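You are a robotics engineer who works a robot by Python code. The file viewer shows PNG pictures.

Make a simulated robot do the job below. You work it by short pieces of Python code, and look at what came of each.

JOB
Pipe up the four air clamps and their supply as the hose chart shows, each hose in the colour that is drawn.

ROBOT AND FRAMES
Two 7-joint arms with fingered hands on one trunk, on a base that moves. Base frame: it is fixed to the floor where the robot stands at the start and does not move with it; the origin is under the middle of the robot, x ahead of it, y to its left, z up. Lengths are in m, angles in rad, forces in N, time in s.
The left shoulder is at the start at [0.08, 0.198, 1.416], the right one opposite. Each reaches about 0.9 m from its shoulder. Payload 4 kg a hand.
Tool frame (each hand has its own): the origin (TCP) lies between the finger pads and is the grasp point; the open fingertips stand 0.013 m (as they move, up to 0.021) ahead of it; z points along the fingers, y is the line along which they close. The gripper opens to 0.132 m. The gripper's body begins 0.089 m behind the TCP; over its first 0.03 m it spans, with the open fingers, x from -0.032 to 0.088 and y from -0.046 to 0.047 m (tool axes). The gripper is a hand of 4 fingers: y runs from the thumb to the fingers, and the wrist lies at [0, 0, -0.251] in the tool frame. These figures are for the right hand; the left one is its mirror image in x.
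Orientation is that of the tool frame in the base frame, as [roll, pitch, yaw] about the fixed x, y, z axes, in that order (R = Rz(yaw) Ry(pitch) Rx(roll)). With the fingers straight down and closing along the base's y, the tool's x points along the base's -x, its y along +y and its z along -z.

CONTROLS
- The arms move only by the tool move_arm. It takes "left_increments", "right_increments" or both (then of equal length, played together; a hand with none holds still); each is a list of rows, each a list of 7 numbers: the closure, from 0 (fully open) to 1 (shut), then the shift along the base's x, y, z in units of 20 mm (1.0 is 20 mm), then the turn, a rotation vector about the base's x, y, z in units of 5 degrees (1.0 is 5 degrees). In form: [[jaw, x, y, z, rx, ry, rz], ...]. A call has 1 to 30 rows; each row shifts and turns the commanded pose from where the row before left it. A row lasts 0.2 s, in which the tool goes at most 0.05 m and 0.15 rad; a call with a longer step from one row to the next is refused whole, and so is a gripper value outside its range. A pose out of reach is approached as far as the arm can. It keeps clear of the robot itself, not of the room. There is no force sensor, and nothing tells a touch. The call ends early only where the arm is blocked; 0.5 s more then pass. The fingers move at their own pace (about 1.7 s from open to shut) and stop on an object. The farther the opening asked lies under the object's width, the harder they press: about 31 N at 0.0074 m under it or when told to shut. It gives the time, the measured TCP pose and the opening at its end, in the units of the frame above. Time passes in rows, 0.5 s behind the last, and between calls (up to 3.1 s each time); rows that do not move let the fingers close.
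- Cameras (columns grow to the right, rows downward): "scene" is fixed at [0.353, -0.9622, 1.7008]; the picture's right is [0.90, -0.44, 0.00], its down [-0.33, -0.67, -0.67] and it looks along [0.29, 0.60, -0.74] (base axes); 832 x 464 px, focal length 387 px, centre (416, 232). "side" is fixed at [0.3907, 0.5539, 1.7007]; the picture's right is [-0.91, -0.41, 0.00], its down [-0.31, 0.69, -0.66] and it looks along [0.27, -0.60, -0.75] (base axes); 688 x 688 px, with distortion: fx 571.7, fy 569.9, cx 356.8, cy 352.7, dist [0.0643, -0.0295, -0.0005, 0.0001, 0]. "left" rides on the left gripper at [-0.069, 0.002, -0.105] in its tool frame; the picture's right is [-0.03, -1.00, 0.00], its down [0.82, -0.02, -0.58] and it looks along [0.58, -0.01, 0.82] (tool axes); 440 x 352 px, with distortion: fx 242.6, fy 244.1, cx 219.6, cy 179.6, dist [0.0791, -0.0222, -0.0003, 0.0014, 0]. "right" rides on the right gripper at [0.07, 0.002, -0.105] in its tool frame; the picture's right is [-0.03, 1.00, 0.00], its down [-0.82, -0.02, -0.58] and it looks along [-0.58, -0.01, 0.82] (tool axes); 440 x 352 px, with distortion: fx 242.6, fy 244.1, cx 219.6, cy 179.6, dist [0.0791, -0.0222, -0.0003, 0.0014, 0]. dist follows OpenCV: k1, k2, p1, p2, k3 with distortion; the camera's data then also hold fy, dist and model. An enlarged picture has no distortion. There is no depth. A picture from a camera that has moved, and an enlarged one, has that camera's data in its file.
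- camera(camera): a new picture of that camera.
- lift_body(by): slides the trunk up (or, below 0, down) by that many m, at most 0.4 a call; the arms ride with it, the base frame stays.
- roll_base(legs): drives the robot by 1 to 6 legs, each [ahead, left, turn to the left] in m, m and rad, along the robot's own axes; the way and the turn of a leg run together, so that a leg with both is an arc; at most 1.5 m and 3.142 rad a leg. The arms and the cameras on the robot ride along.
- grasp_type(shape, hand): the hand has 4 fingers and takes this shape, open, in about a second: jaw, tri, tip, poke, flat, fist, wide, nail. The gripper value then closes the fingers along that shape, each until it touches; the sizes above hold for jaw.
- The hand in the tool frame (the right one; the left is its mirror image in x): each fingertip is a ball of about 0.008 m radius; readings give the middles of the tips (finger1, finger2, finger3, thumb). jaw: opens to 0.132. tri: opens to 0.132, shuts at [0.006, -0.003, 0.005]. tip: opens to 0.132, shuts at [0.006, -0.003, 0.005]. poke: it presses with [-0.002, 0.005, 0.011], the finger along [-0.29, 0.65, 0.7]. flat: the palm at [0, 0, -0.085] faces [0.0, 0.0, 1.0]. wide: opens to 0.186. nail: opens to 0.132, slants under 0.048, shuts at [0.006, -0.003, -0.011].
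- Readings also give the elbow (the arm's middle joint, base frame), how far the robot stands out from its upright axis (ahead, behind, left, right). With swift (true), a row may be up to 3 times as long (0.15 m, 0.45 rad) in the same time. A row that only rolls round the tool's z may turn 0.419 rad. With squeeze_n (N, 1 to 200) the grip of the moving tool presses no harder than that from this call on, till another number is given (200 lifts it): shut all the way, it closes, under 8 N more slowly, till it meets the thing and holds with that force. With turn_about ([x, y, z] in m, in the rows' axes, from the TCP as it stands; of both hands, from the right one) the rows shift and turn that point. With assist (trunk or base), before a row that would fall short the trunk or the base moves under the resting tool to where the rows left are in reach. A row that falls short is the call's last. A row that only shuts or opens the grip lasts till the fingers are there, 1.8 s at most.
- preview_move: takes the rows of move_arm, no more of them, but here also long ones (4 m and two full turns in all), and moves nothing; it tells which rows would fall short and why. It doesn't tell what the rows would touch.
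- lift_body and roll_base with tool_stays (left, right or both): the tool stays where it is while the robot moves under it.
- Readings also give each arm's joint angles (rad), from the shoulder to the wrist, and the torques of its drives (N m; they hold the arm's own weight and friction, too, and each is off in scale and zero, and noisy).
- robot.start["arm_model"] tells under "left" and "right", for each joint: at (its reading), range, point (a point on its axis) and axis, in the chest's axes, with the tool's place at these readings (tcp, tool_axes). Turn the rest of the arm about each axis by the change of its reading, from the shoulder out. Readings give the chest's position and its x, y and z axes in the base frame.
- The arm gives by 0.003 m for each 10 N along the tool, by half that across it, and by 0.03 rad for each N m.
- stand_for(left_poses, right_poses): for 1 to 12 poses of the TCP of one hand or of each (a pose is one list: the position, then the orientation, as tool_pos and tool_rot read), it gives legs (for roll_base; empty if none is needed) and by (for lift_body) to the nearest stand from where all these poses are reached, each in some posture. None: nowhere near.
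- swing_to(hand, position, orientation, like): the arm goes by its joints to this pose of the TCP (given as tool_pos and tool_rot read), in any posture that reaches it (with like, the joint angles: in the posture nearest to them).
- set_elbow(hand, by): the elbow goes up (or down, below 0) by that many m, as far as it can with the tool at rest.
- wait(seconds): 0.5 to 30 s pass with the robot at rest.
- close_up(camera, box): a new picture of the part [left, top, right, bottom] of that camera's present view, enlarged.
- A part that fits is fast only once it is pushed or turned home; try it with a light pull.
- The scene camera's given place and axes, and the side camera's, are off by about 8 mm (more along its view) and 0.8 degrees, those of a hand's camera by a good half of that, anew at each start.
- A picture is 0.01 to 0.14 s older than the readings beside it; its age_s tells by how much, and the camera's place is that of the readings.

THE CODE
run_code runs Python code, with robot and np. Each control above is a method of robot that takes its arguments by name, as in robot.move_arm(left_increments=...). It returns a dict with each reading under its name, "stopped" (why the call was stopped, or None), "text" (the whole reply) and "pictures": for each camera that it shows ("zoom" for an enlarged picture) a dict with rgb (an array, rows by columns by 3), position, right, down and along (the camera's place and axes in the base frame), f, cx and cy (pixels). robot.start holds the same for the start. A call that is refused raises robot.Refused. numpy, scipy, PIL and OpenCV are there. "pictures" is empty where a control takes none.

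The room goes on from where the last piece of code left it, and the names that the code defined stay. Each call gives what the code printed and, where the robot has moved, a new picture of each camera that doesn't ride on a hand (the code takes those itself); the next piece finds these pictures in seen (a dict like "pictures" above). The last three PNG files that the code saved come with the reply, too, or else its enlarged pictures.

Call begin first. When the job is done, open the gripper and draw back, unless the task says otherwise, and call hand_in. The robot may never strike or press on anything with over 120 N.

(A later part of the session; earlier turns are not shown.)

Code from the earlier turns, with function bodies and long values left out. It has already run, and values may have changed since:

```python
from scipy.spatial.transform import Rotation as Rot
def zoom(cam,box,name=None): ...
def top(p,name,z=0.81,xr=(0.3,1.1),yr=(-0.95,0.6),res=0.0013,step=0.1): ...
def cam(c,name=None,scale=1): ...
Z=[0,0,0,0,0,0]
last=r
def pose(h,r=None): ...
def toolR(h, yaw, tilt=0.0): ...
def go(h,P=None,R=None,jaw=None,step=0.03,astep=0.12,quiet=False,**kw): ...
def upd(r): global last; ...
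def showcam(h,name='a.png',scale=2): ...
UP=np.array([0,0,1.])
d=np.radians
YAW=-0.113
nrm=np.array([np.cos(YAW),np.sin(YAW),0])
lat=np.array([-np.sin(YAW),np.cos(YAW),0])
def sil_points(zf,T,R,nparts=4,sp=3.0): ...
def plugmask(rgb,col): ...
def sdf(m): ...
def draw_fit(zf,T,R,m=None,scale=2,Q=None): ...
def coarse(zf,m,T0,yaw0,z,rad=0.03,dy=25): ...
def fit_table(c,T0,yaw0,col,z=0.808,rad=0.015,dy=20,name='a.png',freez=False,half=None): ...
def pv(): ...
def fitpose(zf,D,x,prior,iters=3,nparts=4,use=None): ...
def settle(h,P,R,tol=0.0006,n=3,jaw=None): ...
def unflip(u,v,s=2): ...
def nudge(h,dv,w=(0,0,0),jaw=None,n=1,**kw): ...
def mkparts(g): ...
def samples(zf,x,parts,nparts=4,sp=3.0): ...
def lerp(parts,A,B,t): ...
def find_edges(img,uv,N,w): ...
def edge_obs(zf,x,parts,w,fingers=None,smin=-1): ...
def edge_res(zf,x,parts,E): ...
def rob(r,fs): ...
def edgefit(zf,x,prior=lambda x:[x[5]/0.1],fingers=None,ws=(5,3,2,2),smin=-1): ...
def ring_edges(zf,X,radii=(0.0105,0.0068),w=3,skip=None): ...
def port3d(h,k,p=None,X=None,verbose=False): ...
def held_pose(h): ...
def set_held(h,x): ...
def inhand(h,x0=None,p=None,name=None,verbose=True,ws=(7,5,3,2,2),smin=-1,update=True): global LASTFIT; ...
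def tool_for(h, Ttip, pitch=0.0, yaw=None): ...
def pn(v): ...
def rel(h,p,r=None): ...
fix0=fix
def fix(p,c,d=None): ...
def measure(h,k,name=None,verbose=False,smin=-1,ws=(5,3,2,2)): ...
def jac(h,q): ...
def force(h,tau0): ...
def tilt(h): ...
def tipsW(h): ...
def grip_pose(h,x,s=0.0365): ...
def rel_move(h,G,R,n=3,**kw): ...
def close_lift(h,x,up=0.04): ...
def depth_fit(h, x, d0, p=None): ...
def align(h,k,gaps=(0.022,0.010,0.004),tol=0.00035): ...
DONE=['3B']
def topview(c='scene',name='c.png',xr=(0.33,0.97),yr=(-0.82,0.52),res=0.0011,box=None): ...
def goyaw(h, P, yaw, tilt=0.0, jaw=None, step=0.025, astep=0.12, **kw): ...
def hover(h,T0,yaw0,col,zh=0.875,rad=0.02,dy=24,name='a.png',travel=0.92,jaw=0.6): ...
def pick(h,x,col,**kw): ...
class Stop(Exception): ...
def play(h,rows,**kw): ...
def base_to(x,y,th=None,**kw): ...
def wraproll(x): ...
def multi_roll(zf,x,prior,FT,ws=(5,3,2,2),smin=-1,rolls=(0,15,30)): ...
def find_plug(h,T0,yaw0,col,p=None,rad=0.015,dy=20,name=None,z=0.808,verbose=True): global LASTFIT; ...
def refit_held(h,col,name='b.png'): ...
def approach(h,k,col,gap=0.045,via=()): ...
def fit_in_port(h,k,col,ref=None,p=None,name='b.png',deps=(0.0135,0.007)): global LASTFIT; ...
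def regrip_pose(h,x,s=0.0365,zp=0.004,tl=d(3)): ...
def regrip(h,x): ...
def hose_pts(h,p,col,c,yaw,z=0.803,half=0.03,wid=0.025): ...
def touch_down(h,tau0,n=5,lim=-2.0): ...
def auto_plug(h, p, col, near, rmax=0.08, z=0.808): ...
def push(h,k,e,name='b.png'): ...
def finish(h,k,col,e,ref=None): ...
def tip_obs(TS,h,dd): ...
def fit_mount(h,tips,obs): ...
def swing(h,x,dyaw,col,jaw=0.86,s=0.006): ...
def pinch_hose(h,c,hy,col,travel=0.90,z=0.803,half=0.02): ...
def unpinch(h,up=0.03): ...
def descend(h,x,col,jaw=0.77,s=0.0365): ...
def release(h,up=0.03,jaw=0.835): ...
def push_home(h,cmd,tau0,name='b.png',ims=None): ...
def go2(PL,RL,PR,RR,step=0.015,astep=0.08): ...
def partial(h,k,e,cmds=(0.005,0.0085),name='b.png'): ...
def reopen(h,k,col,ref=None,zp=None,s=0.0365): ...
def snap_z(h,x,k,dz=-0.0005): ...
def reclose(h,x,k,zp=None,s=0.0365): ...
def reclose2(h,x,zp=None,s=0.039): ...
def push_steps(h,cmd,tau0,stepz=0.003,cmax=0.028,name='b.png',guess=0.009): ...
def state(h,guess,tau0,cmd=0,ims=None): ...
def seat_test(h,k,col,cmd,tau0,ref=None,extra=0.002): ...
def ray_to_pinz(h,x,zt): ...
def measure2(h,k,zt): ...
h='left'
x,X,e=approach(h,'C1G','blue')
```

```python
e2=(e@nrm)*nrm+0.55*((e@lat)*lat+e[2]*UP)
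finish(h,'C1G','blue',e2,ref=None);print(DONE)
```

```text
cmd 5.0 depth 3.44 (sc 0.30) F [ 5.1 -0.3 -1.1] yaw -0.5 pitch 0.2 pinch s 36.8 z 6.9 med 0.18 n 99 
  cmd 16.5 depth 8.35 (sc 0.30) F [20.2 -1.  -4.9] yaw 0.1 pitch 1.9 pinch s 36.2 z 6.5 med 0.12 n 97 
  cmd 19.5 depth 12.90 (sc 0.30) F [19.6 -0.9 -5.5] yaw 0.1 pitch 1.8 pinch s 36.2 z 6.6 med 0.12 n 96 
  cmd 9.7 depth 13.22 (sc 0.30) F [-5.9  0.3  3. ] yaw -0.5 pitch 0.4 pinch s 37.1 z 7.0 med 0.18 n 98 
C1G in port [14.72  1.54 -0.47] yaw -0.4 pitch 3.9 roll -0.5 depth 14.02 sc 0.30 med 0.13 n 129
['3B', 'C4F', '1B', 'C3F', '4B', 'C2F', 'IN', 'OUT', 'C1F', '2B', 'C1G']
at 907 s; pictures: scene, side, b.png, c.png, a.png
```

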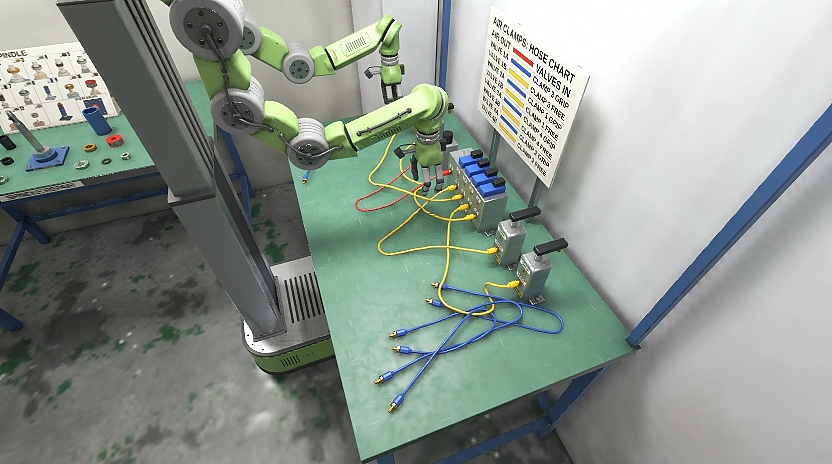

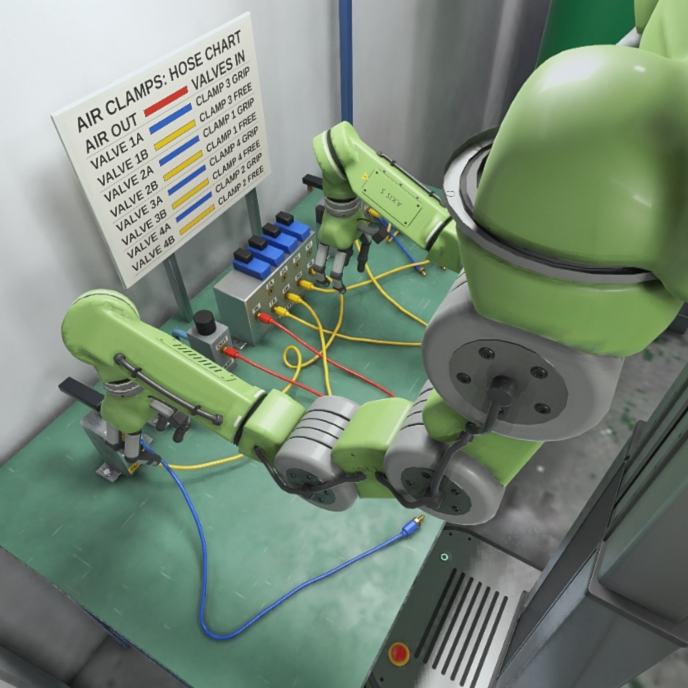

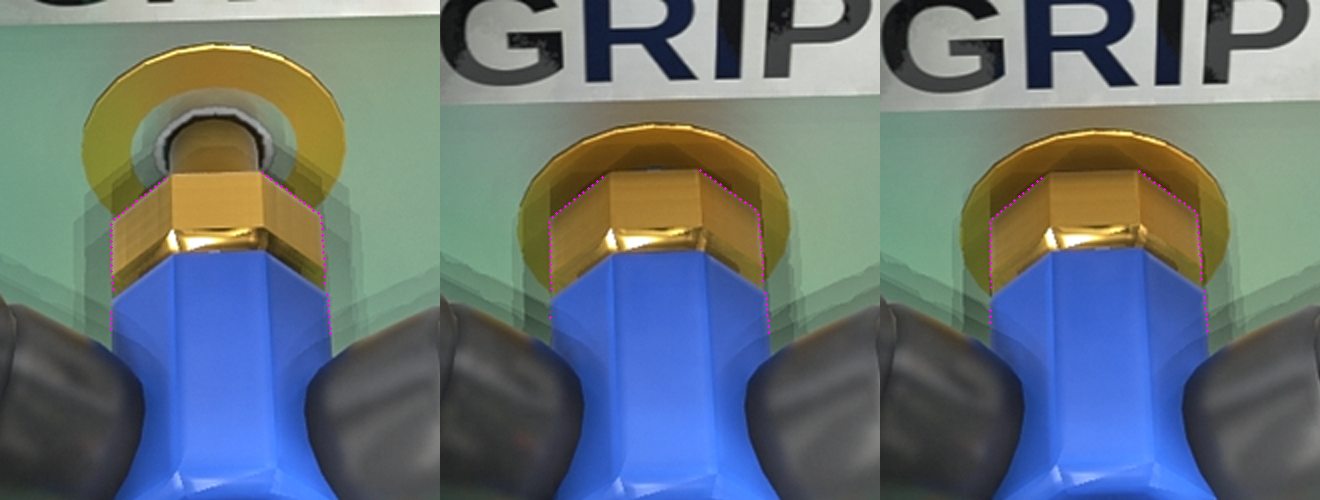

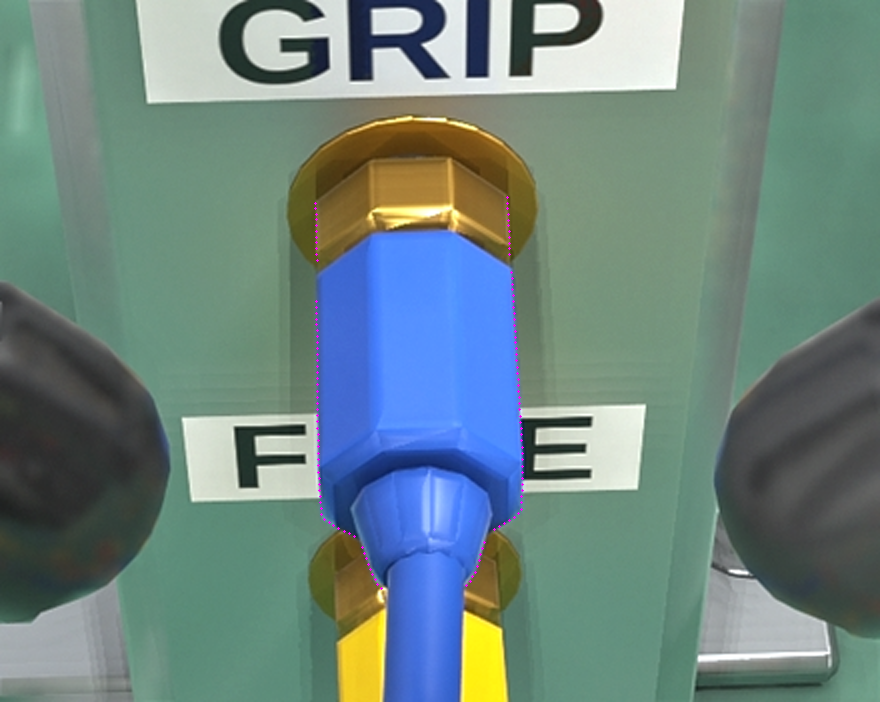

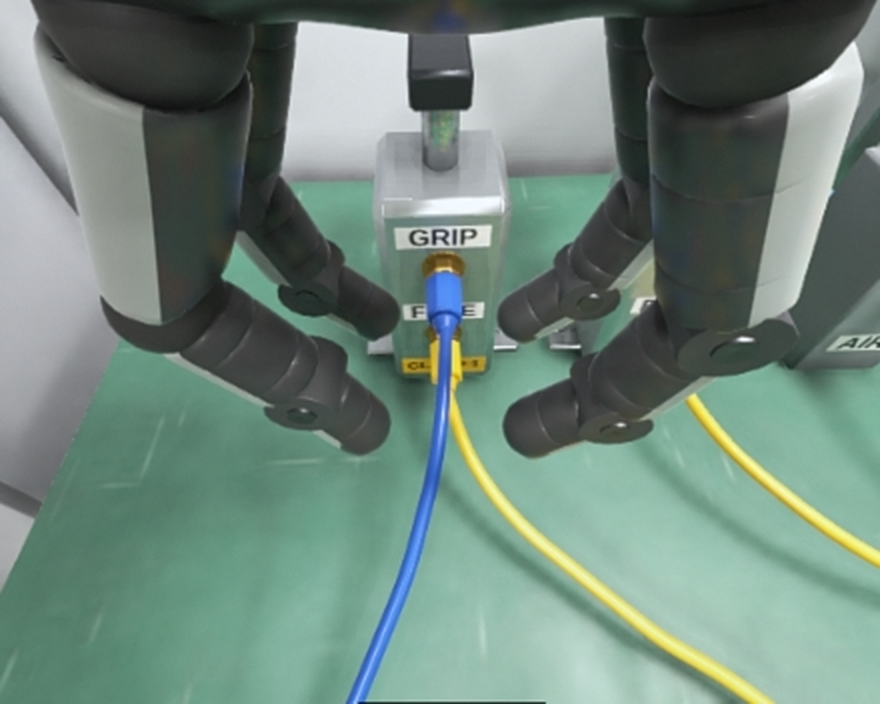

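```python
go('left',np.array([0.80,0.25,0.96]),toolR('left',YAW),jaw=0.6,quiet=True)
base_to(0.05,0.0)
x=hover(h,(0.463,0.128),d(-118),'blue',travel=0.93)
print(last['left_elbow'])
```

```text
base [0.0453, 0.0043, -0.1] L [0.5562, 0.1658, 0.9618] R [0.5157, -0.2932, 0.9599]
left at [0.491  0.1814 0.9309] err [-0.1683  0.4231  0.9   ] rot err [0.0696 0.1312 0.0853] q [0.075, -0.424, 0.874, 1.361, 2.309, 2.285, -1.29]
plug tip [0.4609 0.1265 0.8052] ypr [-115.8   -0.8    0.6] med 0.16 n 200
[0.1848, 0.1899, 1.1303]
at 915 s; pictures: scene, side, a.png, b.png
```

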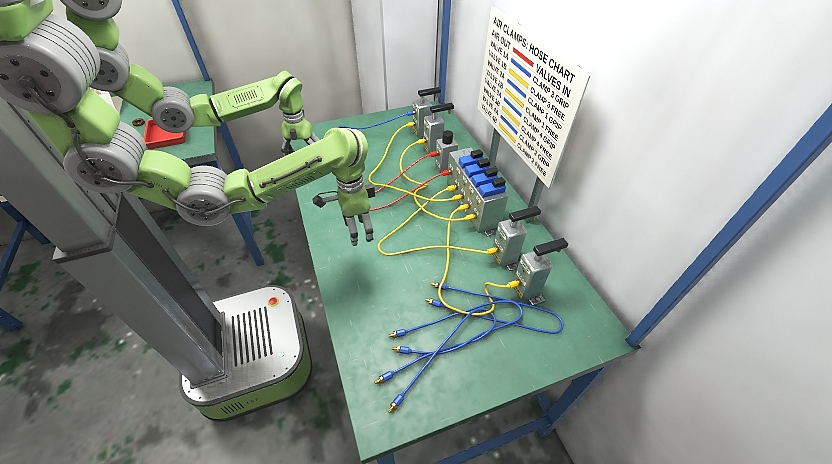

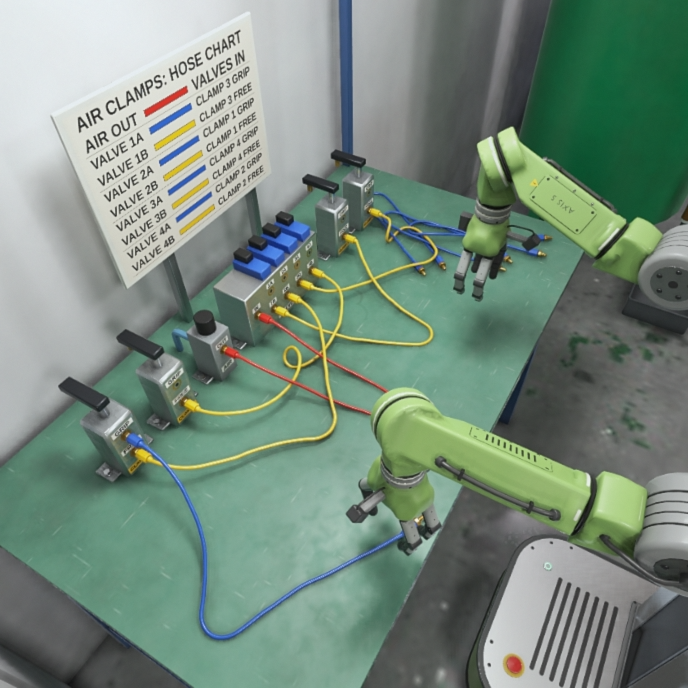

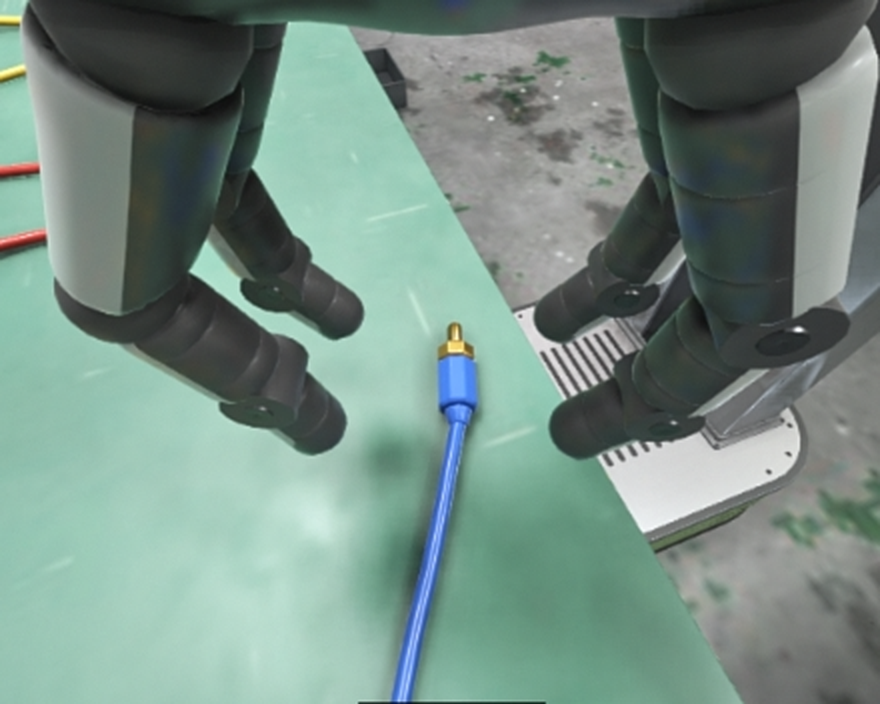

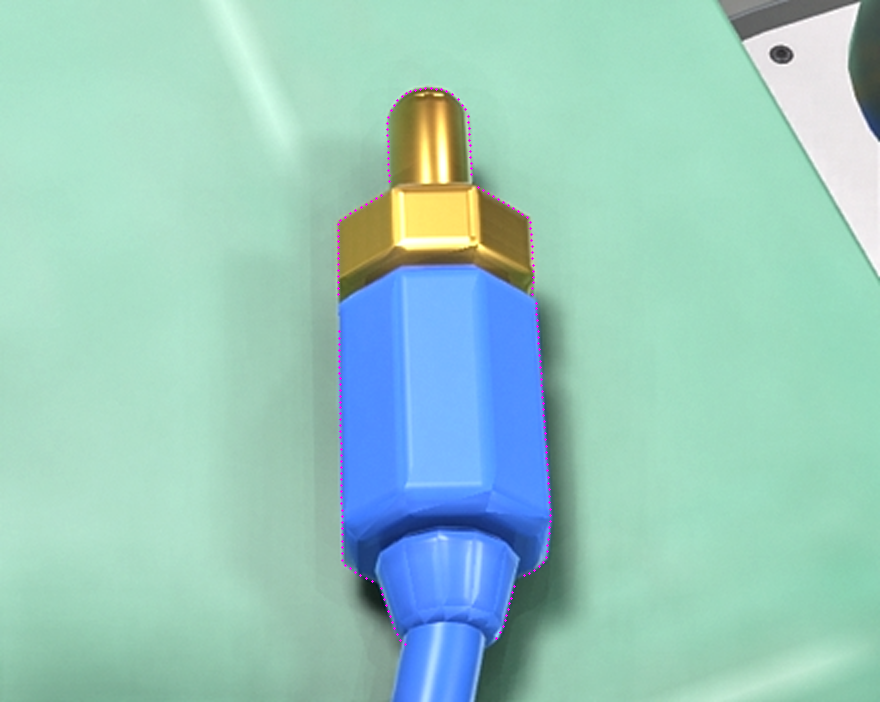

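```python
x=pick(h,x,'blue')
go('right',np.array([0.46,-0.33,0.96]),toolR('right',YAW),quiet=True)
goyaw(h,np.array([0.58,0.12,0.93]),d(-90),step=0.012,astep=0.06,quiet=True)
goyaw(h,np.array([0.63,0.03,0.955]),d(-70),step=0.012,astep=0.06)
base_to(0.17,-0.16,tool_stays='left')
goyaw(h,np.array([0.72,-0.12,0.955]),d(-45),step=0.012,astep=0.06)
base_to(0.29,-0.22,tool_stays='left')
x=refit_held(h,'blue');showcam(h)
```

```text
plug tip [0.461  0.1273 0.8047] ypr [-115.8   -0.7    0.1] med 0.13 n 192
touch [ 2.   0.3 -5. ] [0.4851 0.1752 0.815 ]
plug ypr [-115.9   -0.7    0.1] in tool tip [54.2 -0.4  9.3] pinch s 36.2 y -0.4 z 8.8 relpitch -0.8 med 0.10 n 209
tips [[-0.0183, 0.0073, 0.0029], [0.0183, 0.0115, 0.0024], [0.0179, -0.0137, 0.004], [-0.0195, -0.0097, 0.003]]
plug ypr [-119.4   -0.6   -0.9] in tool tip [54.7  2.   7.1] pinch s 36.8 y -0.2 z 6.6 relpitch -0.8 med 0.12 n 134
left at [0.6299 0.0282 0.9553] err [-0.1 -1.8  0.3] rot err [ 0.2124 -0.0807  0.0416] q [-0.227, 0.304, 0.506, 0.96, 2.36, 2.206, -0.103]
base [0.1772, -0.1647, -0.104] L [0.6277, 0.0322, 0.9555] R [0.5837, -0.4936, 0.9633]
left at [ 0.7207 -0.1214  0.9577] err [ 0.7 -1.4  2.7] rot err [ 0.057   0.105  -0.0344] q [-0.22, 0.175, 0.534, 1.131, 2.281, 2.327, 0.246]
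base [0.2857, -0.2182, -0.101] L [0.7215, -0.1205, 0.9593] R [0.697, -0.5482, 0.9646]
plug ypr [-47.8  -0.5   0.2] in tool tip [54.7  1.5  7. ] pinch s 36.7 y -0.2 z 6.6 relpitch -0.7 med 0.15 n 127
at 944 s; pictures: scene, side, b.png, a.png
```

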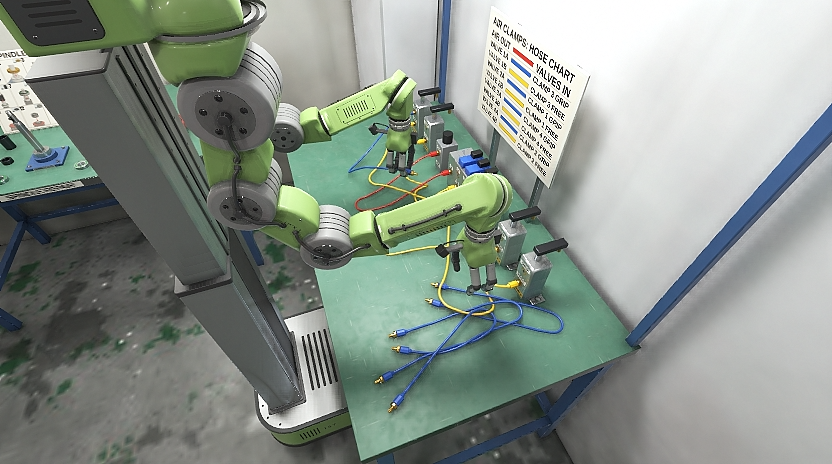

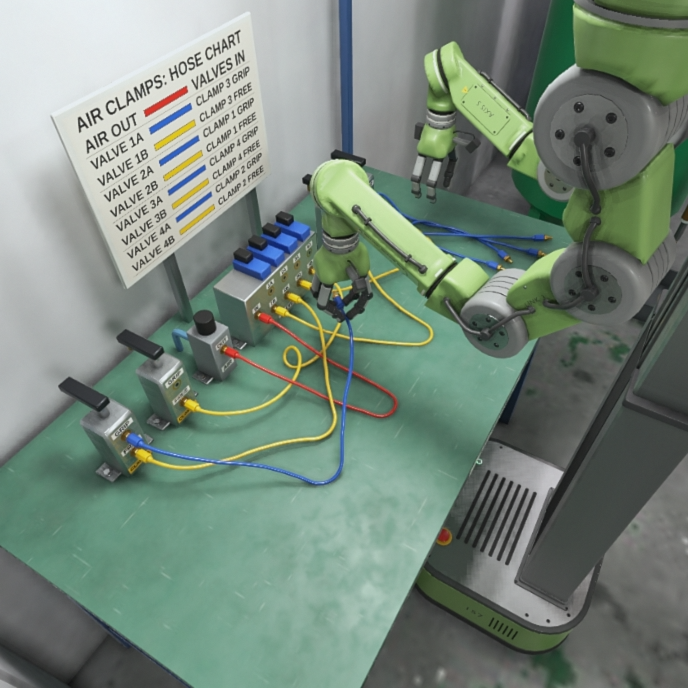

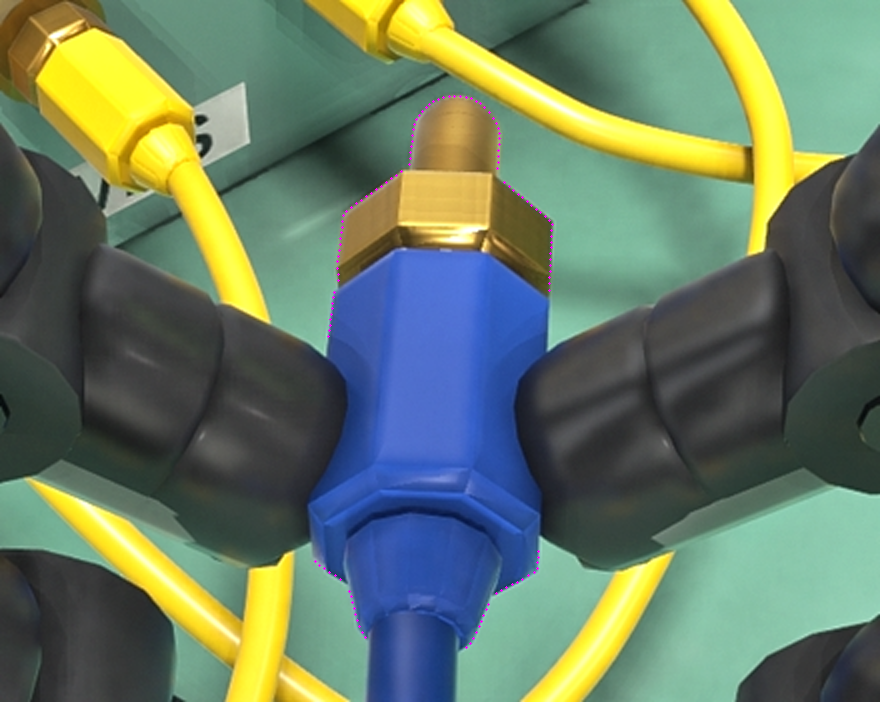

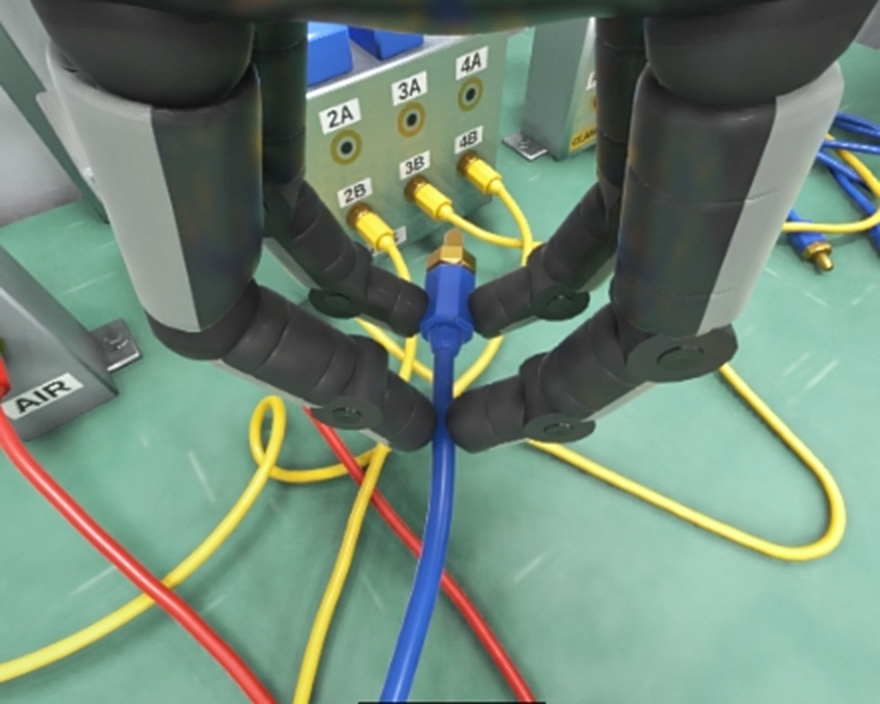

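```python
def align(h,k,gaps=(0.022,0.010,0.004),tol=0.00035):
    x,X,e=measure(h,k)
    gl=list(gaps)+[gaps[-1]]*4
    for i,gap in enumerate(gl):
        if i>=len(gaps) and abs(e@lat)<tol and abs(e[2])<tol and abs(e@nrm+gap)<0.0012: break
        if LASTFIT['med']>0.45 or LASTFIT['n']<60: raise RuntimeError('plug fit poor')
        Pg,Rg=tool_for(h,X-gap*nrm);Pt,Rt=pose(h)
        w=Rot.from_matrix(Rg@Rt.T).as_rotvec()
        if np.linalg.norm(w)>d(1.0) and i<len(gaps):
            nudge(h,Pg-Pt,w,n=max(3,int(np.linalg.norm(Pg-Pt)/0.008)+1,int(np.linalg.norm(w)/0.05)+1))
        else:
            dv=-gap*nrm-e
            if i>=len(gaps): dv=dv*0.6
            nudge(h,dv,n=max(2,int(np.linalg.norm(dv)/0.008)+1))
        upd(robot.wait(seconds=0.5))
        x,X,e=measure(h,k)
    return x,X,e
x,X,e=approach(h,'2A','blue',via=[((0.77,-0.195,0.93),YAW)]);showcam(h)
```

```text
left at [ 0.7696 -0.1954  0.9313] err [-0.4 -0.4  1.3] rot err [ 0.1737  0.2108 -0.1149] q [-0.312, 0.033, 0.443, 1.377, 2.257, 2.361, 0.988]
left at [ 0.7969 -0.1961  0.9059] err [ 0.215   1.5113 -0.5067] rot err [-0.1498 -0.0152  0.2625] q [-0.29, 0.145, 0.328, 1.292, 2.377, 2.18, 1.138]
plug ypr [-6.  -0.  -1.2] in tool tip [54.6  1.5  6.9] pinch s 36.6 y -0.0 z 6.5 relpitch -0.7 med 0.19 n 125
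2A tip-port [-45.64  -0.1    1.04] yaw 0.5 pitch -0.1 | pinch s 36.6 y -0.0 z 6.5 med 0.23 n 125 | port [ 0.63  1.88 -1.37] [96, 96]
2A tip-port [-21.76  -0.48   0.94] yaw 0.3 pitch -0.2 | pinch s 36.5 y -0.2 z 6.3 med 0.20 n 124 | port [ 1.08  0.91 -1.99] [96, 96]
2A tip-port [-9.77  0.12  0.71] yaw 0.4 pitch 0.3 | pinch s 36.8 y -0.1 z 6.8 med 0.26 n 124 | port [ 1.07  2.66 -1.61] [84, 89]
2A tip-port [-3.49 -0.17 -0.62] yaw 0.4 pitch 0.3 | pinch s 36.8 y -0.1 z 6.7 med 0.21 n 124 | port [ 0.86  1.21 -2.38] [84, 76]
2A tip-port [-3.42 -0.18 -0.67] yaw 0.4 pitch 0.4 | pinch s 36.8 y -0.1 z 6.8 med 0.23 n 124 | port [ 0.81  1.22 -2.26] [84, 76]
2A tip-port [-4.21 -0.02  0.46] yaw 0.3 pitch 0.3 | pinch s 36.8 y -0.1 z 6.8 med 0.23 n 124 | port [ 0.95  2.68 -2.12] [83, 76]
2A tip-port [-4.27  0.    0.51] yaw 0.4 pitch 0.4 | pinch s 36.8 y -0.1 z 6.8 med 0.22 n 124 | port [ 0.98  2.67 -2.14] [83, 76]
2A tip-port [-3.81  0.74 -0.3 ] yaw 0.4 pitch 0.4 | pinch s 36.8 y -0.1 z 6.8 med 0.22 n 124 | port [-0.07  1.96 -2.33] [84, 77]
at 957 s; pictures: scene, side, b.png, a.png
```

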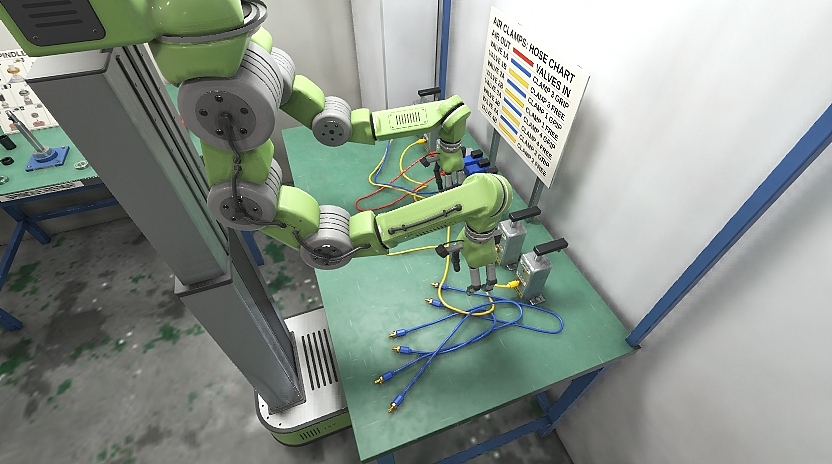

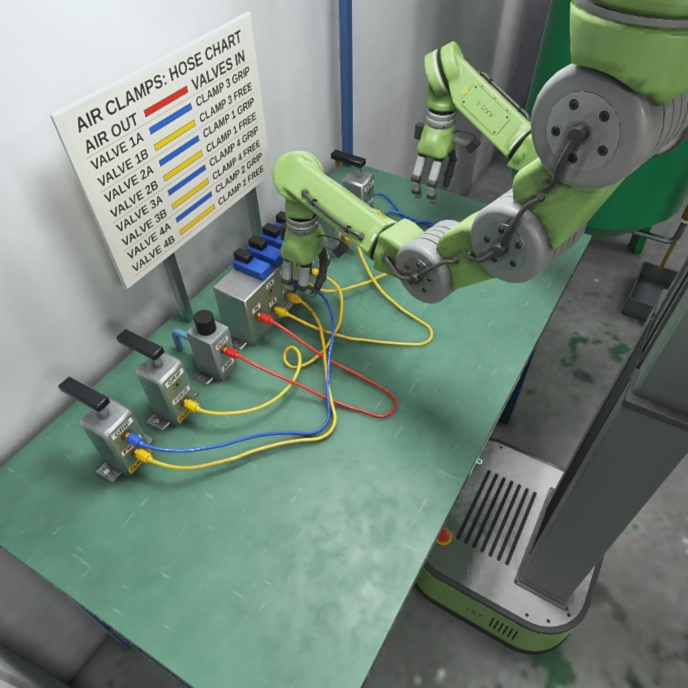

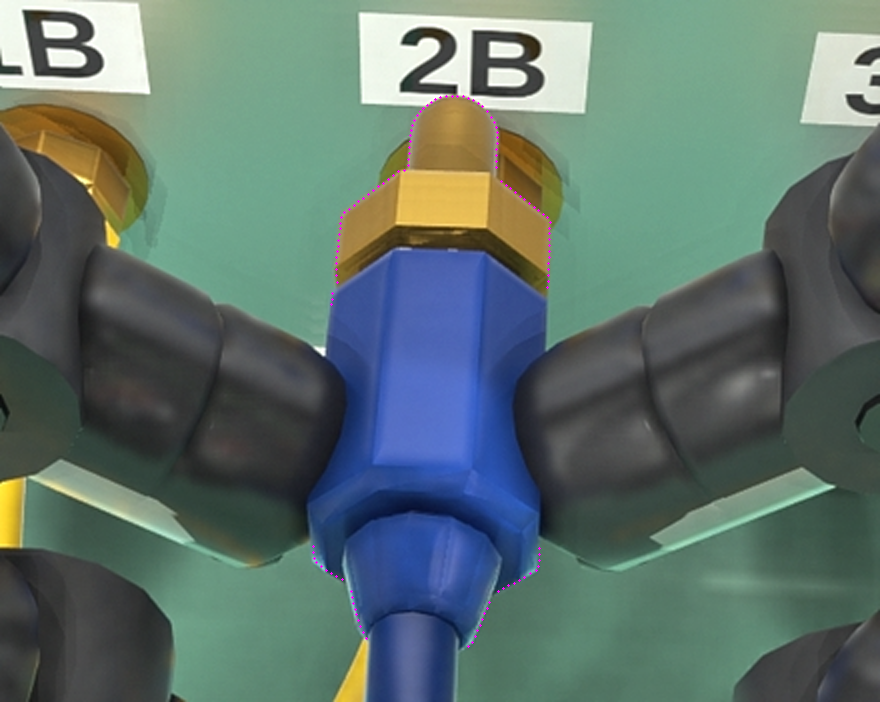

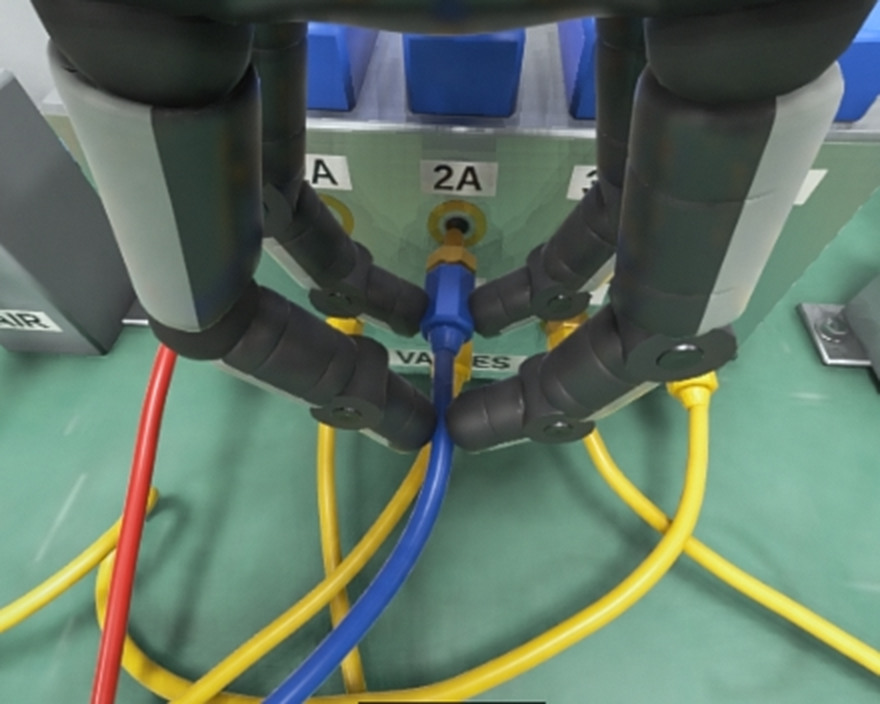

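```python
e2=(e@nrm)*nrm+0.7*((e@lat)*lat+e[2]*UP)
finish(h,'2A','blue',e2,ref='3A');print(DONE)
```

```text
cmd 5.0 depth 3.06 (sc 0.30) F [ 3.8 -0.5 -0.2] yaw 0.6 pitch 0.3 pinch s 36.4 z 6.3 med 0.20 n 93 
  cmd 16.5 depth 8.66 (sc 0.30) F [19.1 -1.2 -4.3] yaw 0.8 pitch 1.8 pinch s 35.9 z 6.2 med 0.19 n 97 
  cmd 19.5 depth 8.91 (sc 0.30) F [24.4 -1.6 -6.8] yaw 0.8 pitch 2.2 pinch s 35.7 z 6.1 med 0.19 n 99 
  cmd 22.5 depth 13.41 (sc 0.30) F [23.1 -1.5 -7.4] yaw 0.4 pitch 0.9 pinch s 35.9 z 6.4 med 0.22 n 99 
  cmd 11.4 depth 13.41 (sc 0.30) F [-5.1 -0.5  2.6] yaw 0.4 pitch 0.4 pinch s 36.7 z 6.8 med 0.24 n 97 
  cmd 9.4 depth 13.42 (sc 0.30) F [-9.9 -1.2  2.9] yaw 0.8 pitch -0.0 pinch s 36.8 z 6.6 med 0.23 n 94 
2A in port [18.68 -0.97 -3.08] yaw 0.7 pitch 4.0 roll -0.9 depth 14.66 sc 0.30 med 0.12 n 127
['3B', 'C4F', '1B', 'C3F', '4B', 'C2F', 'IN', 'OUT', 'C1F', '2B', 'C1G', '2A']
at 971 s; pictures: scene, side, b.png, c.png, a.png
```

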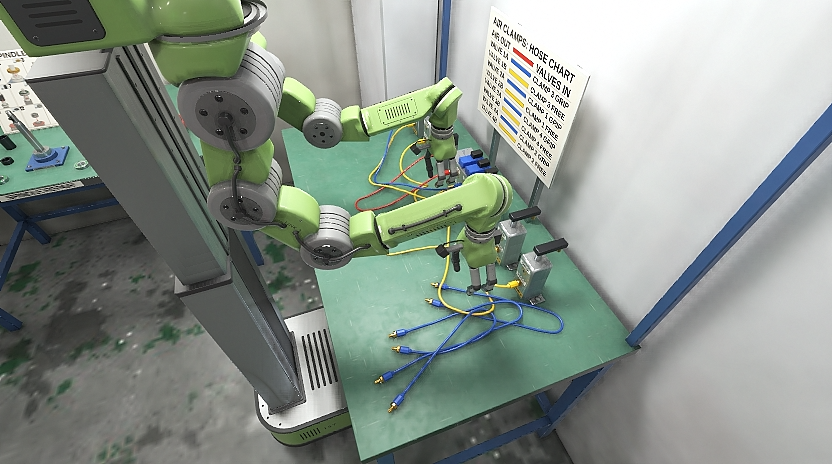

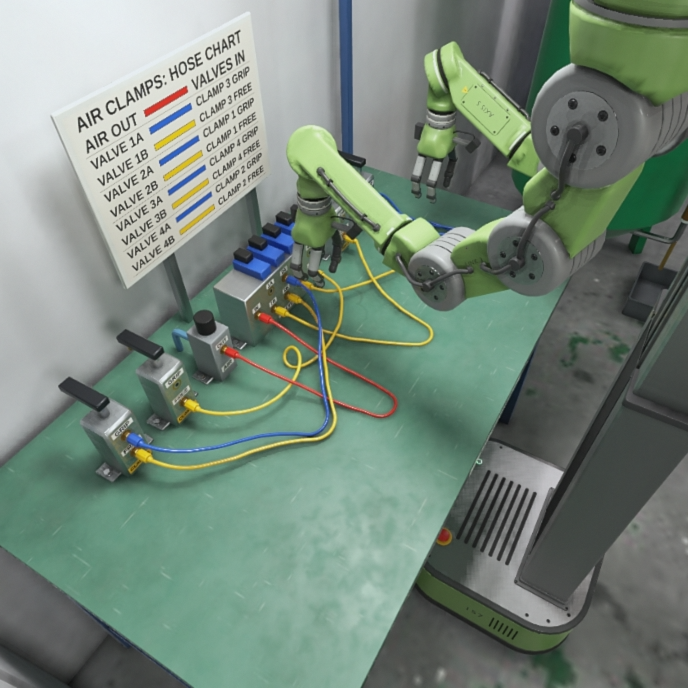

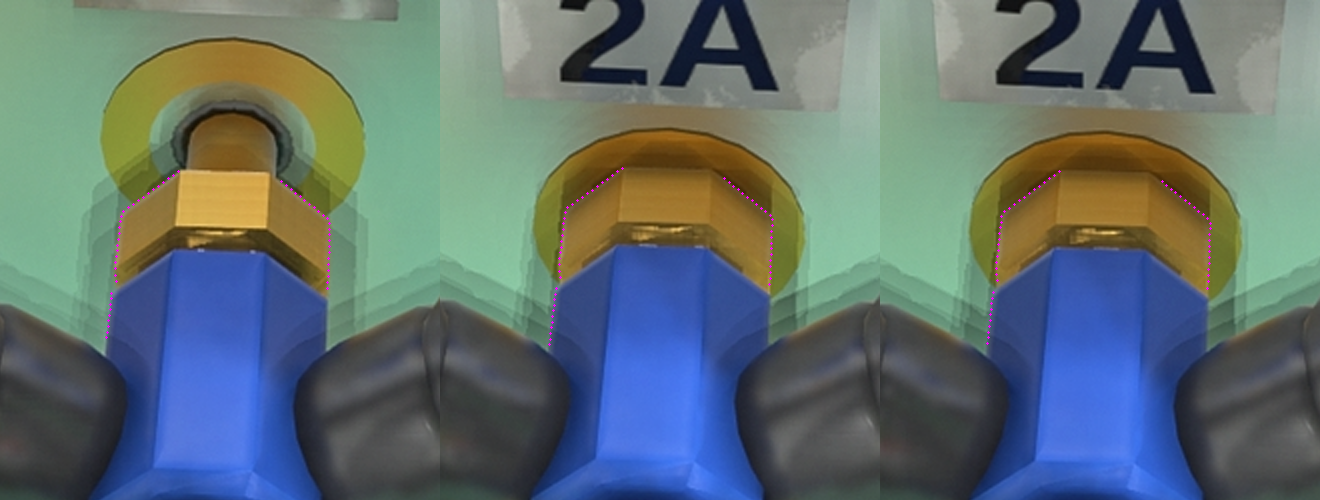

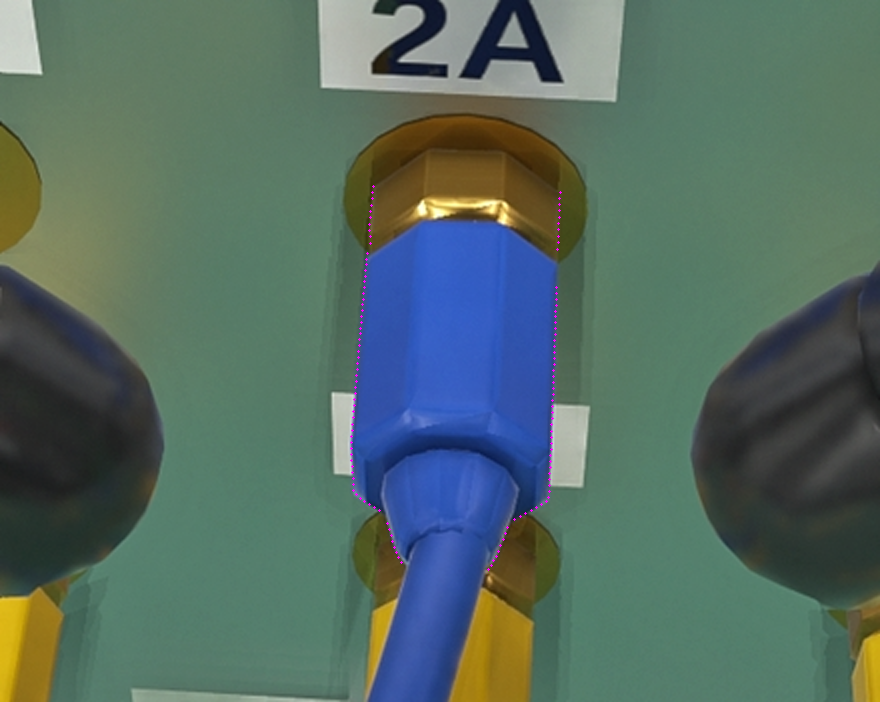

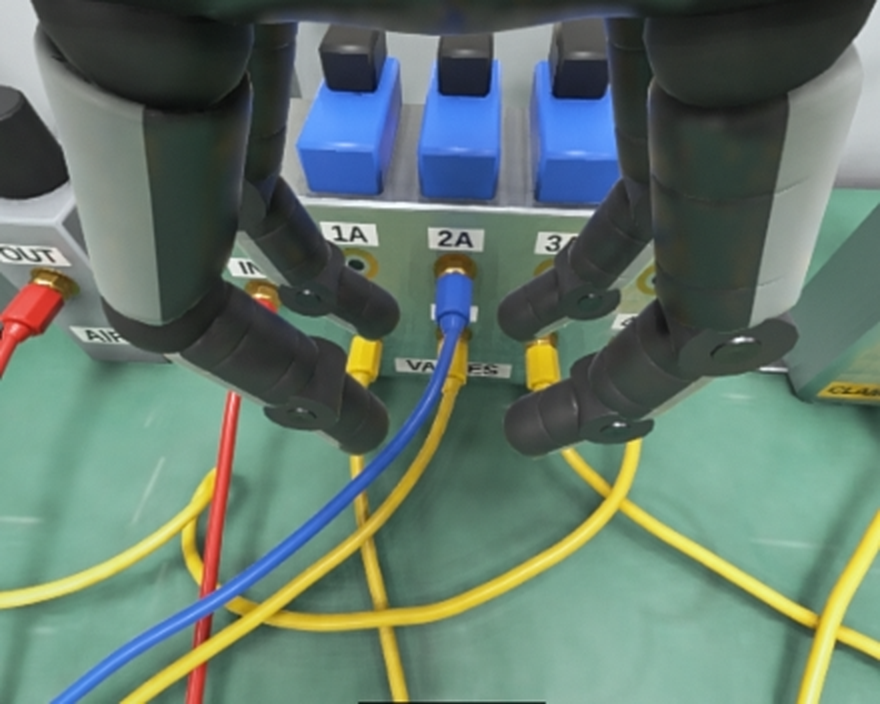

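```python
go('left',np.array([0.78,-0.19,0.96]),toolR('left',YAW),jaw=0.6,quiet=True)
go('left',np.array([0.76,-0.03,0.96]),toolR('left',YAW),jaw=0.6,quiet=True)
go('right',np.array([0.72,-0.36,0.96]),toolR('right',YAW),jaw=0.6,quiet=True)
base_to(0.10,-0.12)
topview('scene','a.png',(0.33,0.95),(-0.80,-0.25),0.0006,(360,230,600,430))
zoom('scene',(415,265,575,355),'b.png')
```

```text
base [0.0978, -0.1145, -0.103] L [0.5718, 0.0706, 0.9587] R [0.531, -0.26, 0.963]
at 978 s; pictures: scene, side, a.png, b.png
```

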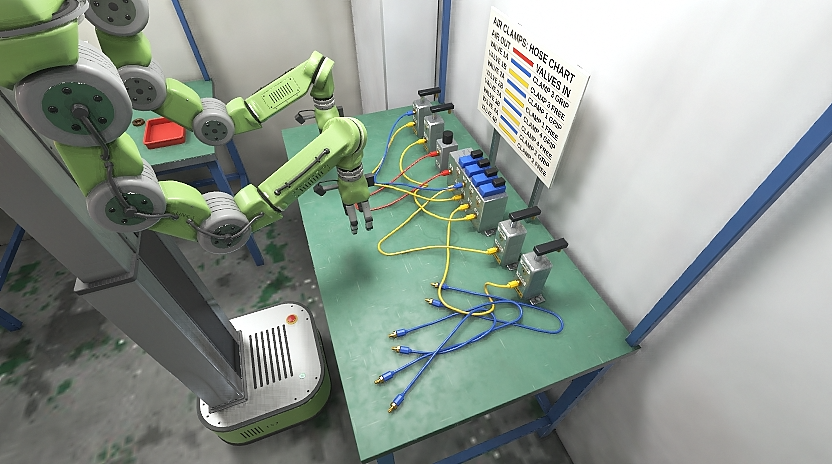

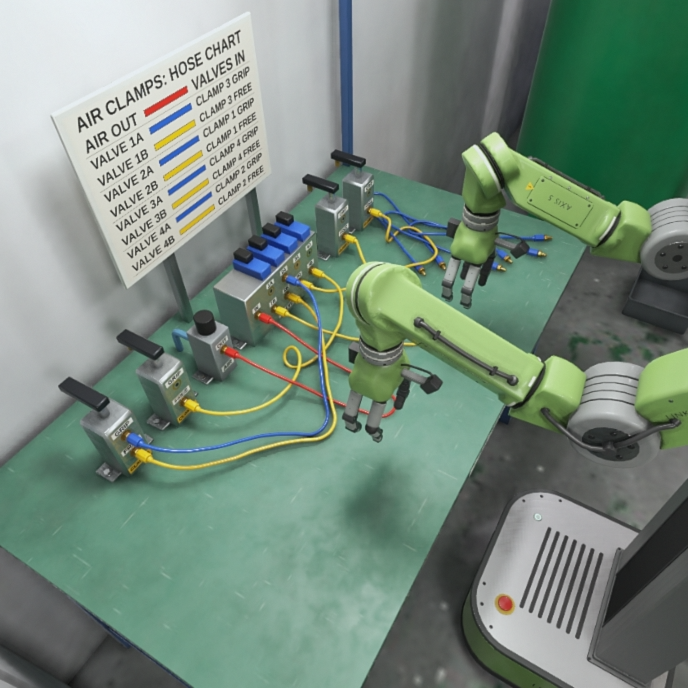

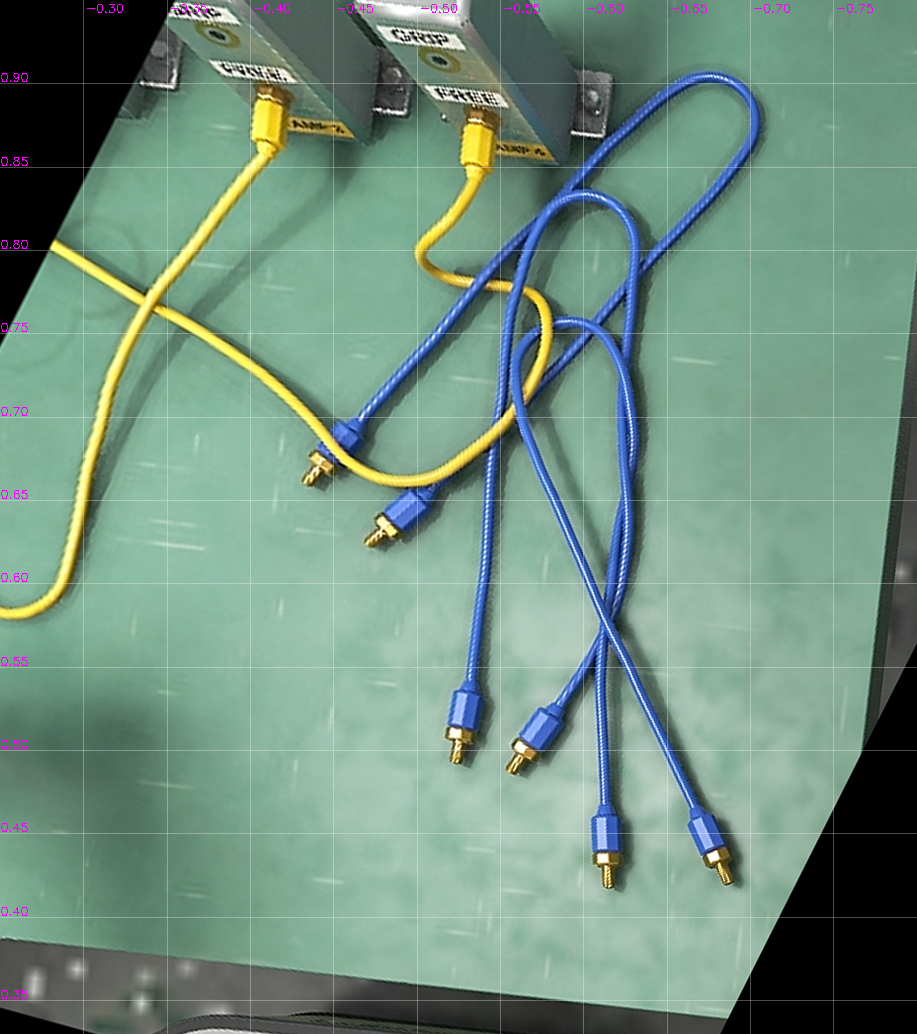

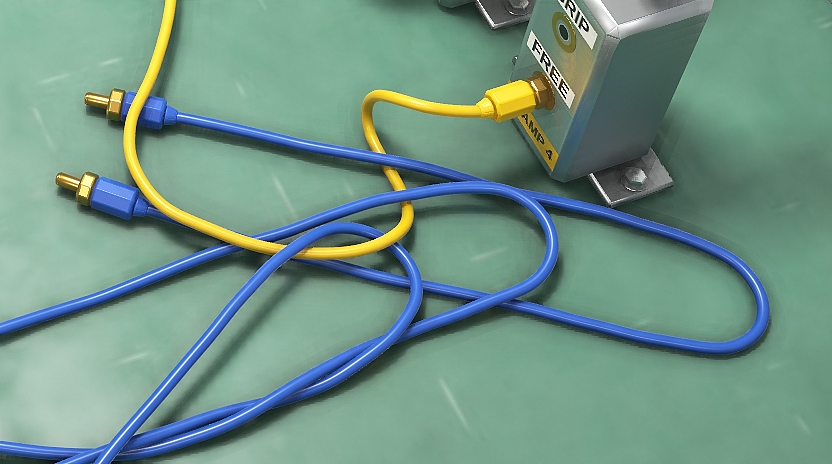

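```python
print(last['stands out'])
p=fix0(cam('side'),'side')
top(p,'a.png',z=0.0,xr=(-0.5,0.7),yr=(-1.6,0.0),res=0.0016,step=0.1)
p=fix0(cam('scene'),'scene')
top(p,'b.png',z=0.0,xr=(-0.5,0.7),yr=(-1.2,0.4),res=0.0016,step=0.1)
print(robot.start['arm_model']['right'] if False else [ (j['range']) for j in robot.start['arm_model']['right']['joints']] if 'joints' in robot.start['arm_model']['right'] else robot.start['arm_model']['right'])
```

```text
[0.511, 0.275, 0.303, 0.28]
{'at': [0.43546, -0.76079, 1.16396, 1.56469, 2.08933, 2.58553, 0.08308], 'range': [[-1.8675, 1.8675], [-1.15192, 2.16421], [-0.45379, 1.65806], [0.03491, 2.56563], [-2.86234, 2.86234], [-2.86234, 2.86234], [-3.00197, 3.00197]], 'point': [[0.0784, -0.1968, 0.1004], [0.0785, -0.1968, 0.0003], [-0.0264, -0.148, -0.1215], [0.0636, -0.1899, -0.2617], [0.1578, -0.2338, -0.257], [0.3312, -0.3144, -0.1765], [0.3313, -0.3145, -0.2465]], 'axis': [[0.0011, -0.0005, -1.0], [-0.4219, -0.9067, 0.0], [-0.4219, -0.9067, 0.0], [-0.4219, -0.9067, 0.0], [0.8357, -0.3888, 0.3879], [0.8635, 0.0716, -0.4992], [0.0012, -0.0005, -1.0]], 'slides': [False, False, False, False, False, False, False], 'tcp': [0.3315, -0.3146, -0.4279], 'tool_axes': [[-1.0, -0.0001, -0.0012], [-0.0001, 1.0, -0.0005], [0.0012, -0.0005, -1.0]]}
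at 978 s; pictures: a.png, b.png
```

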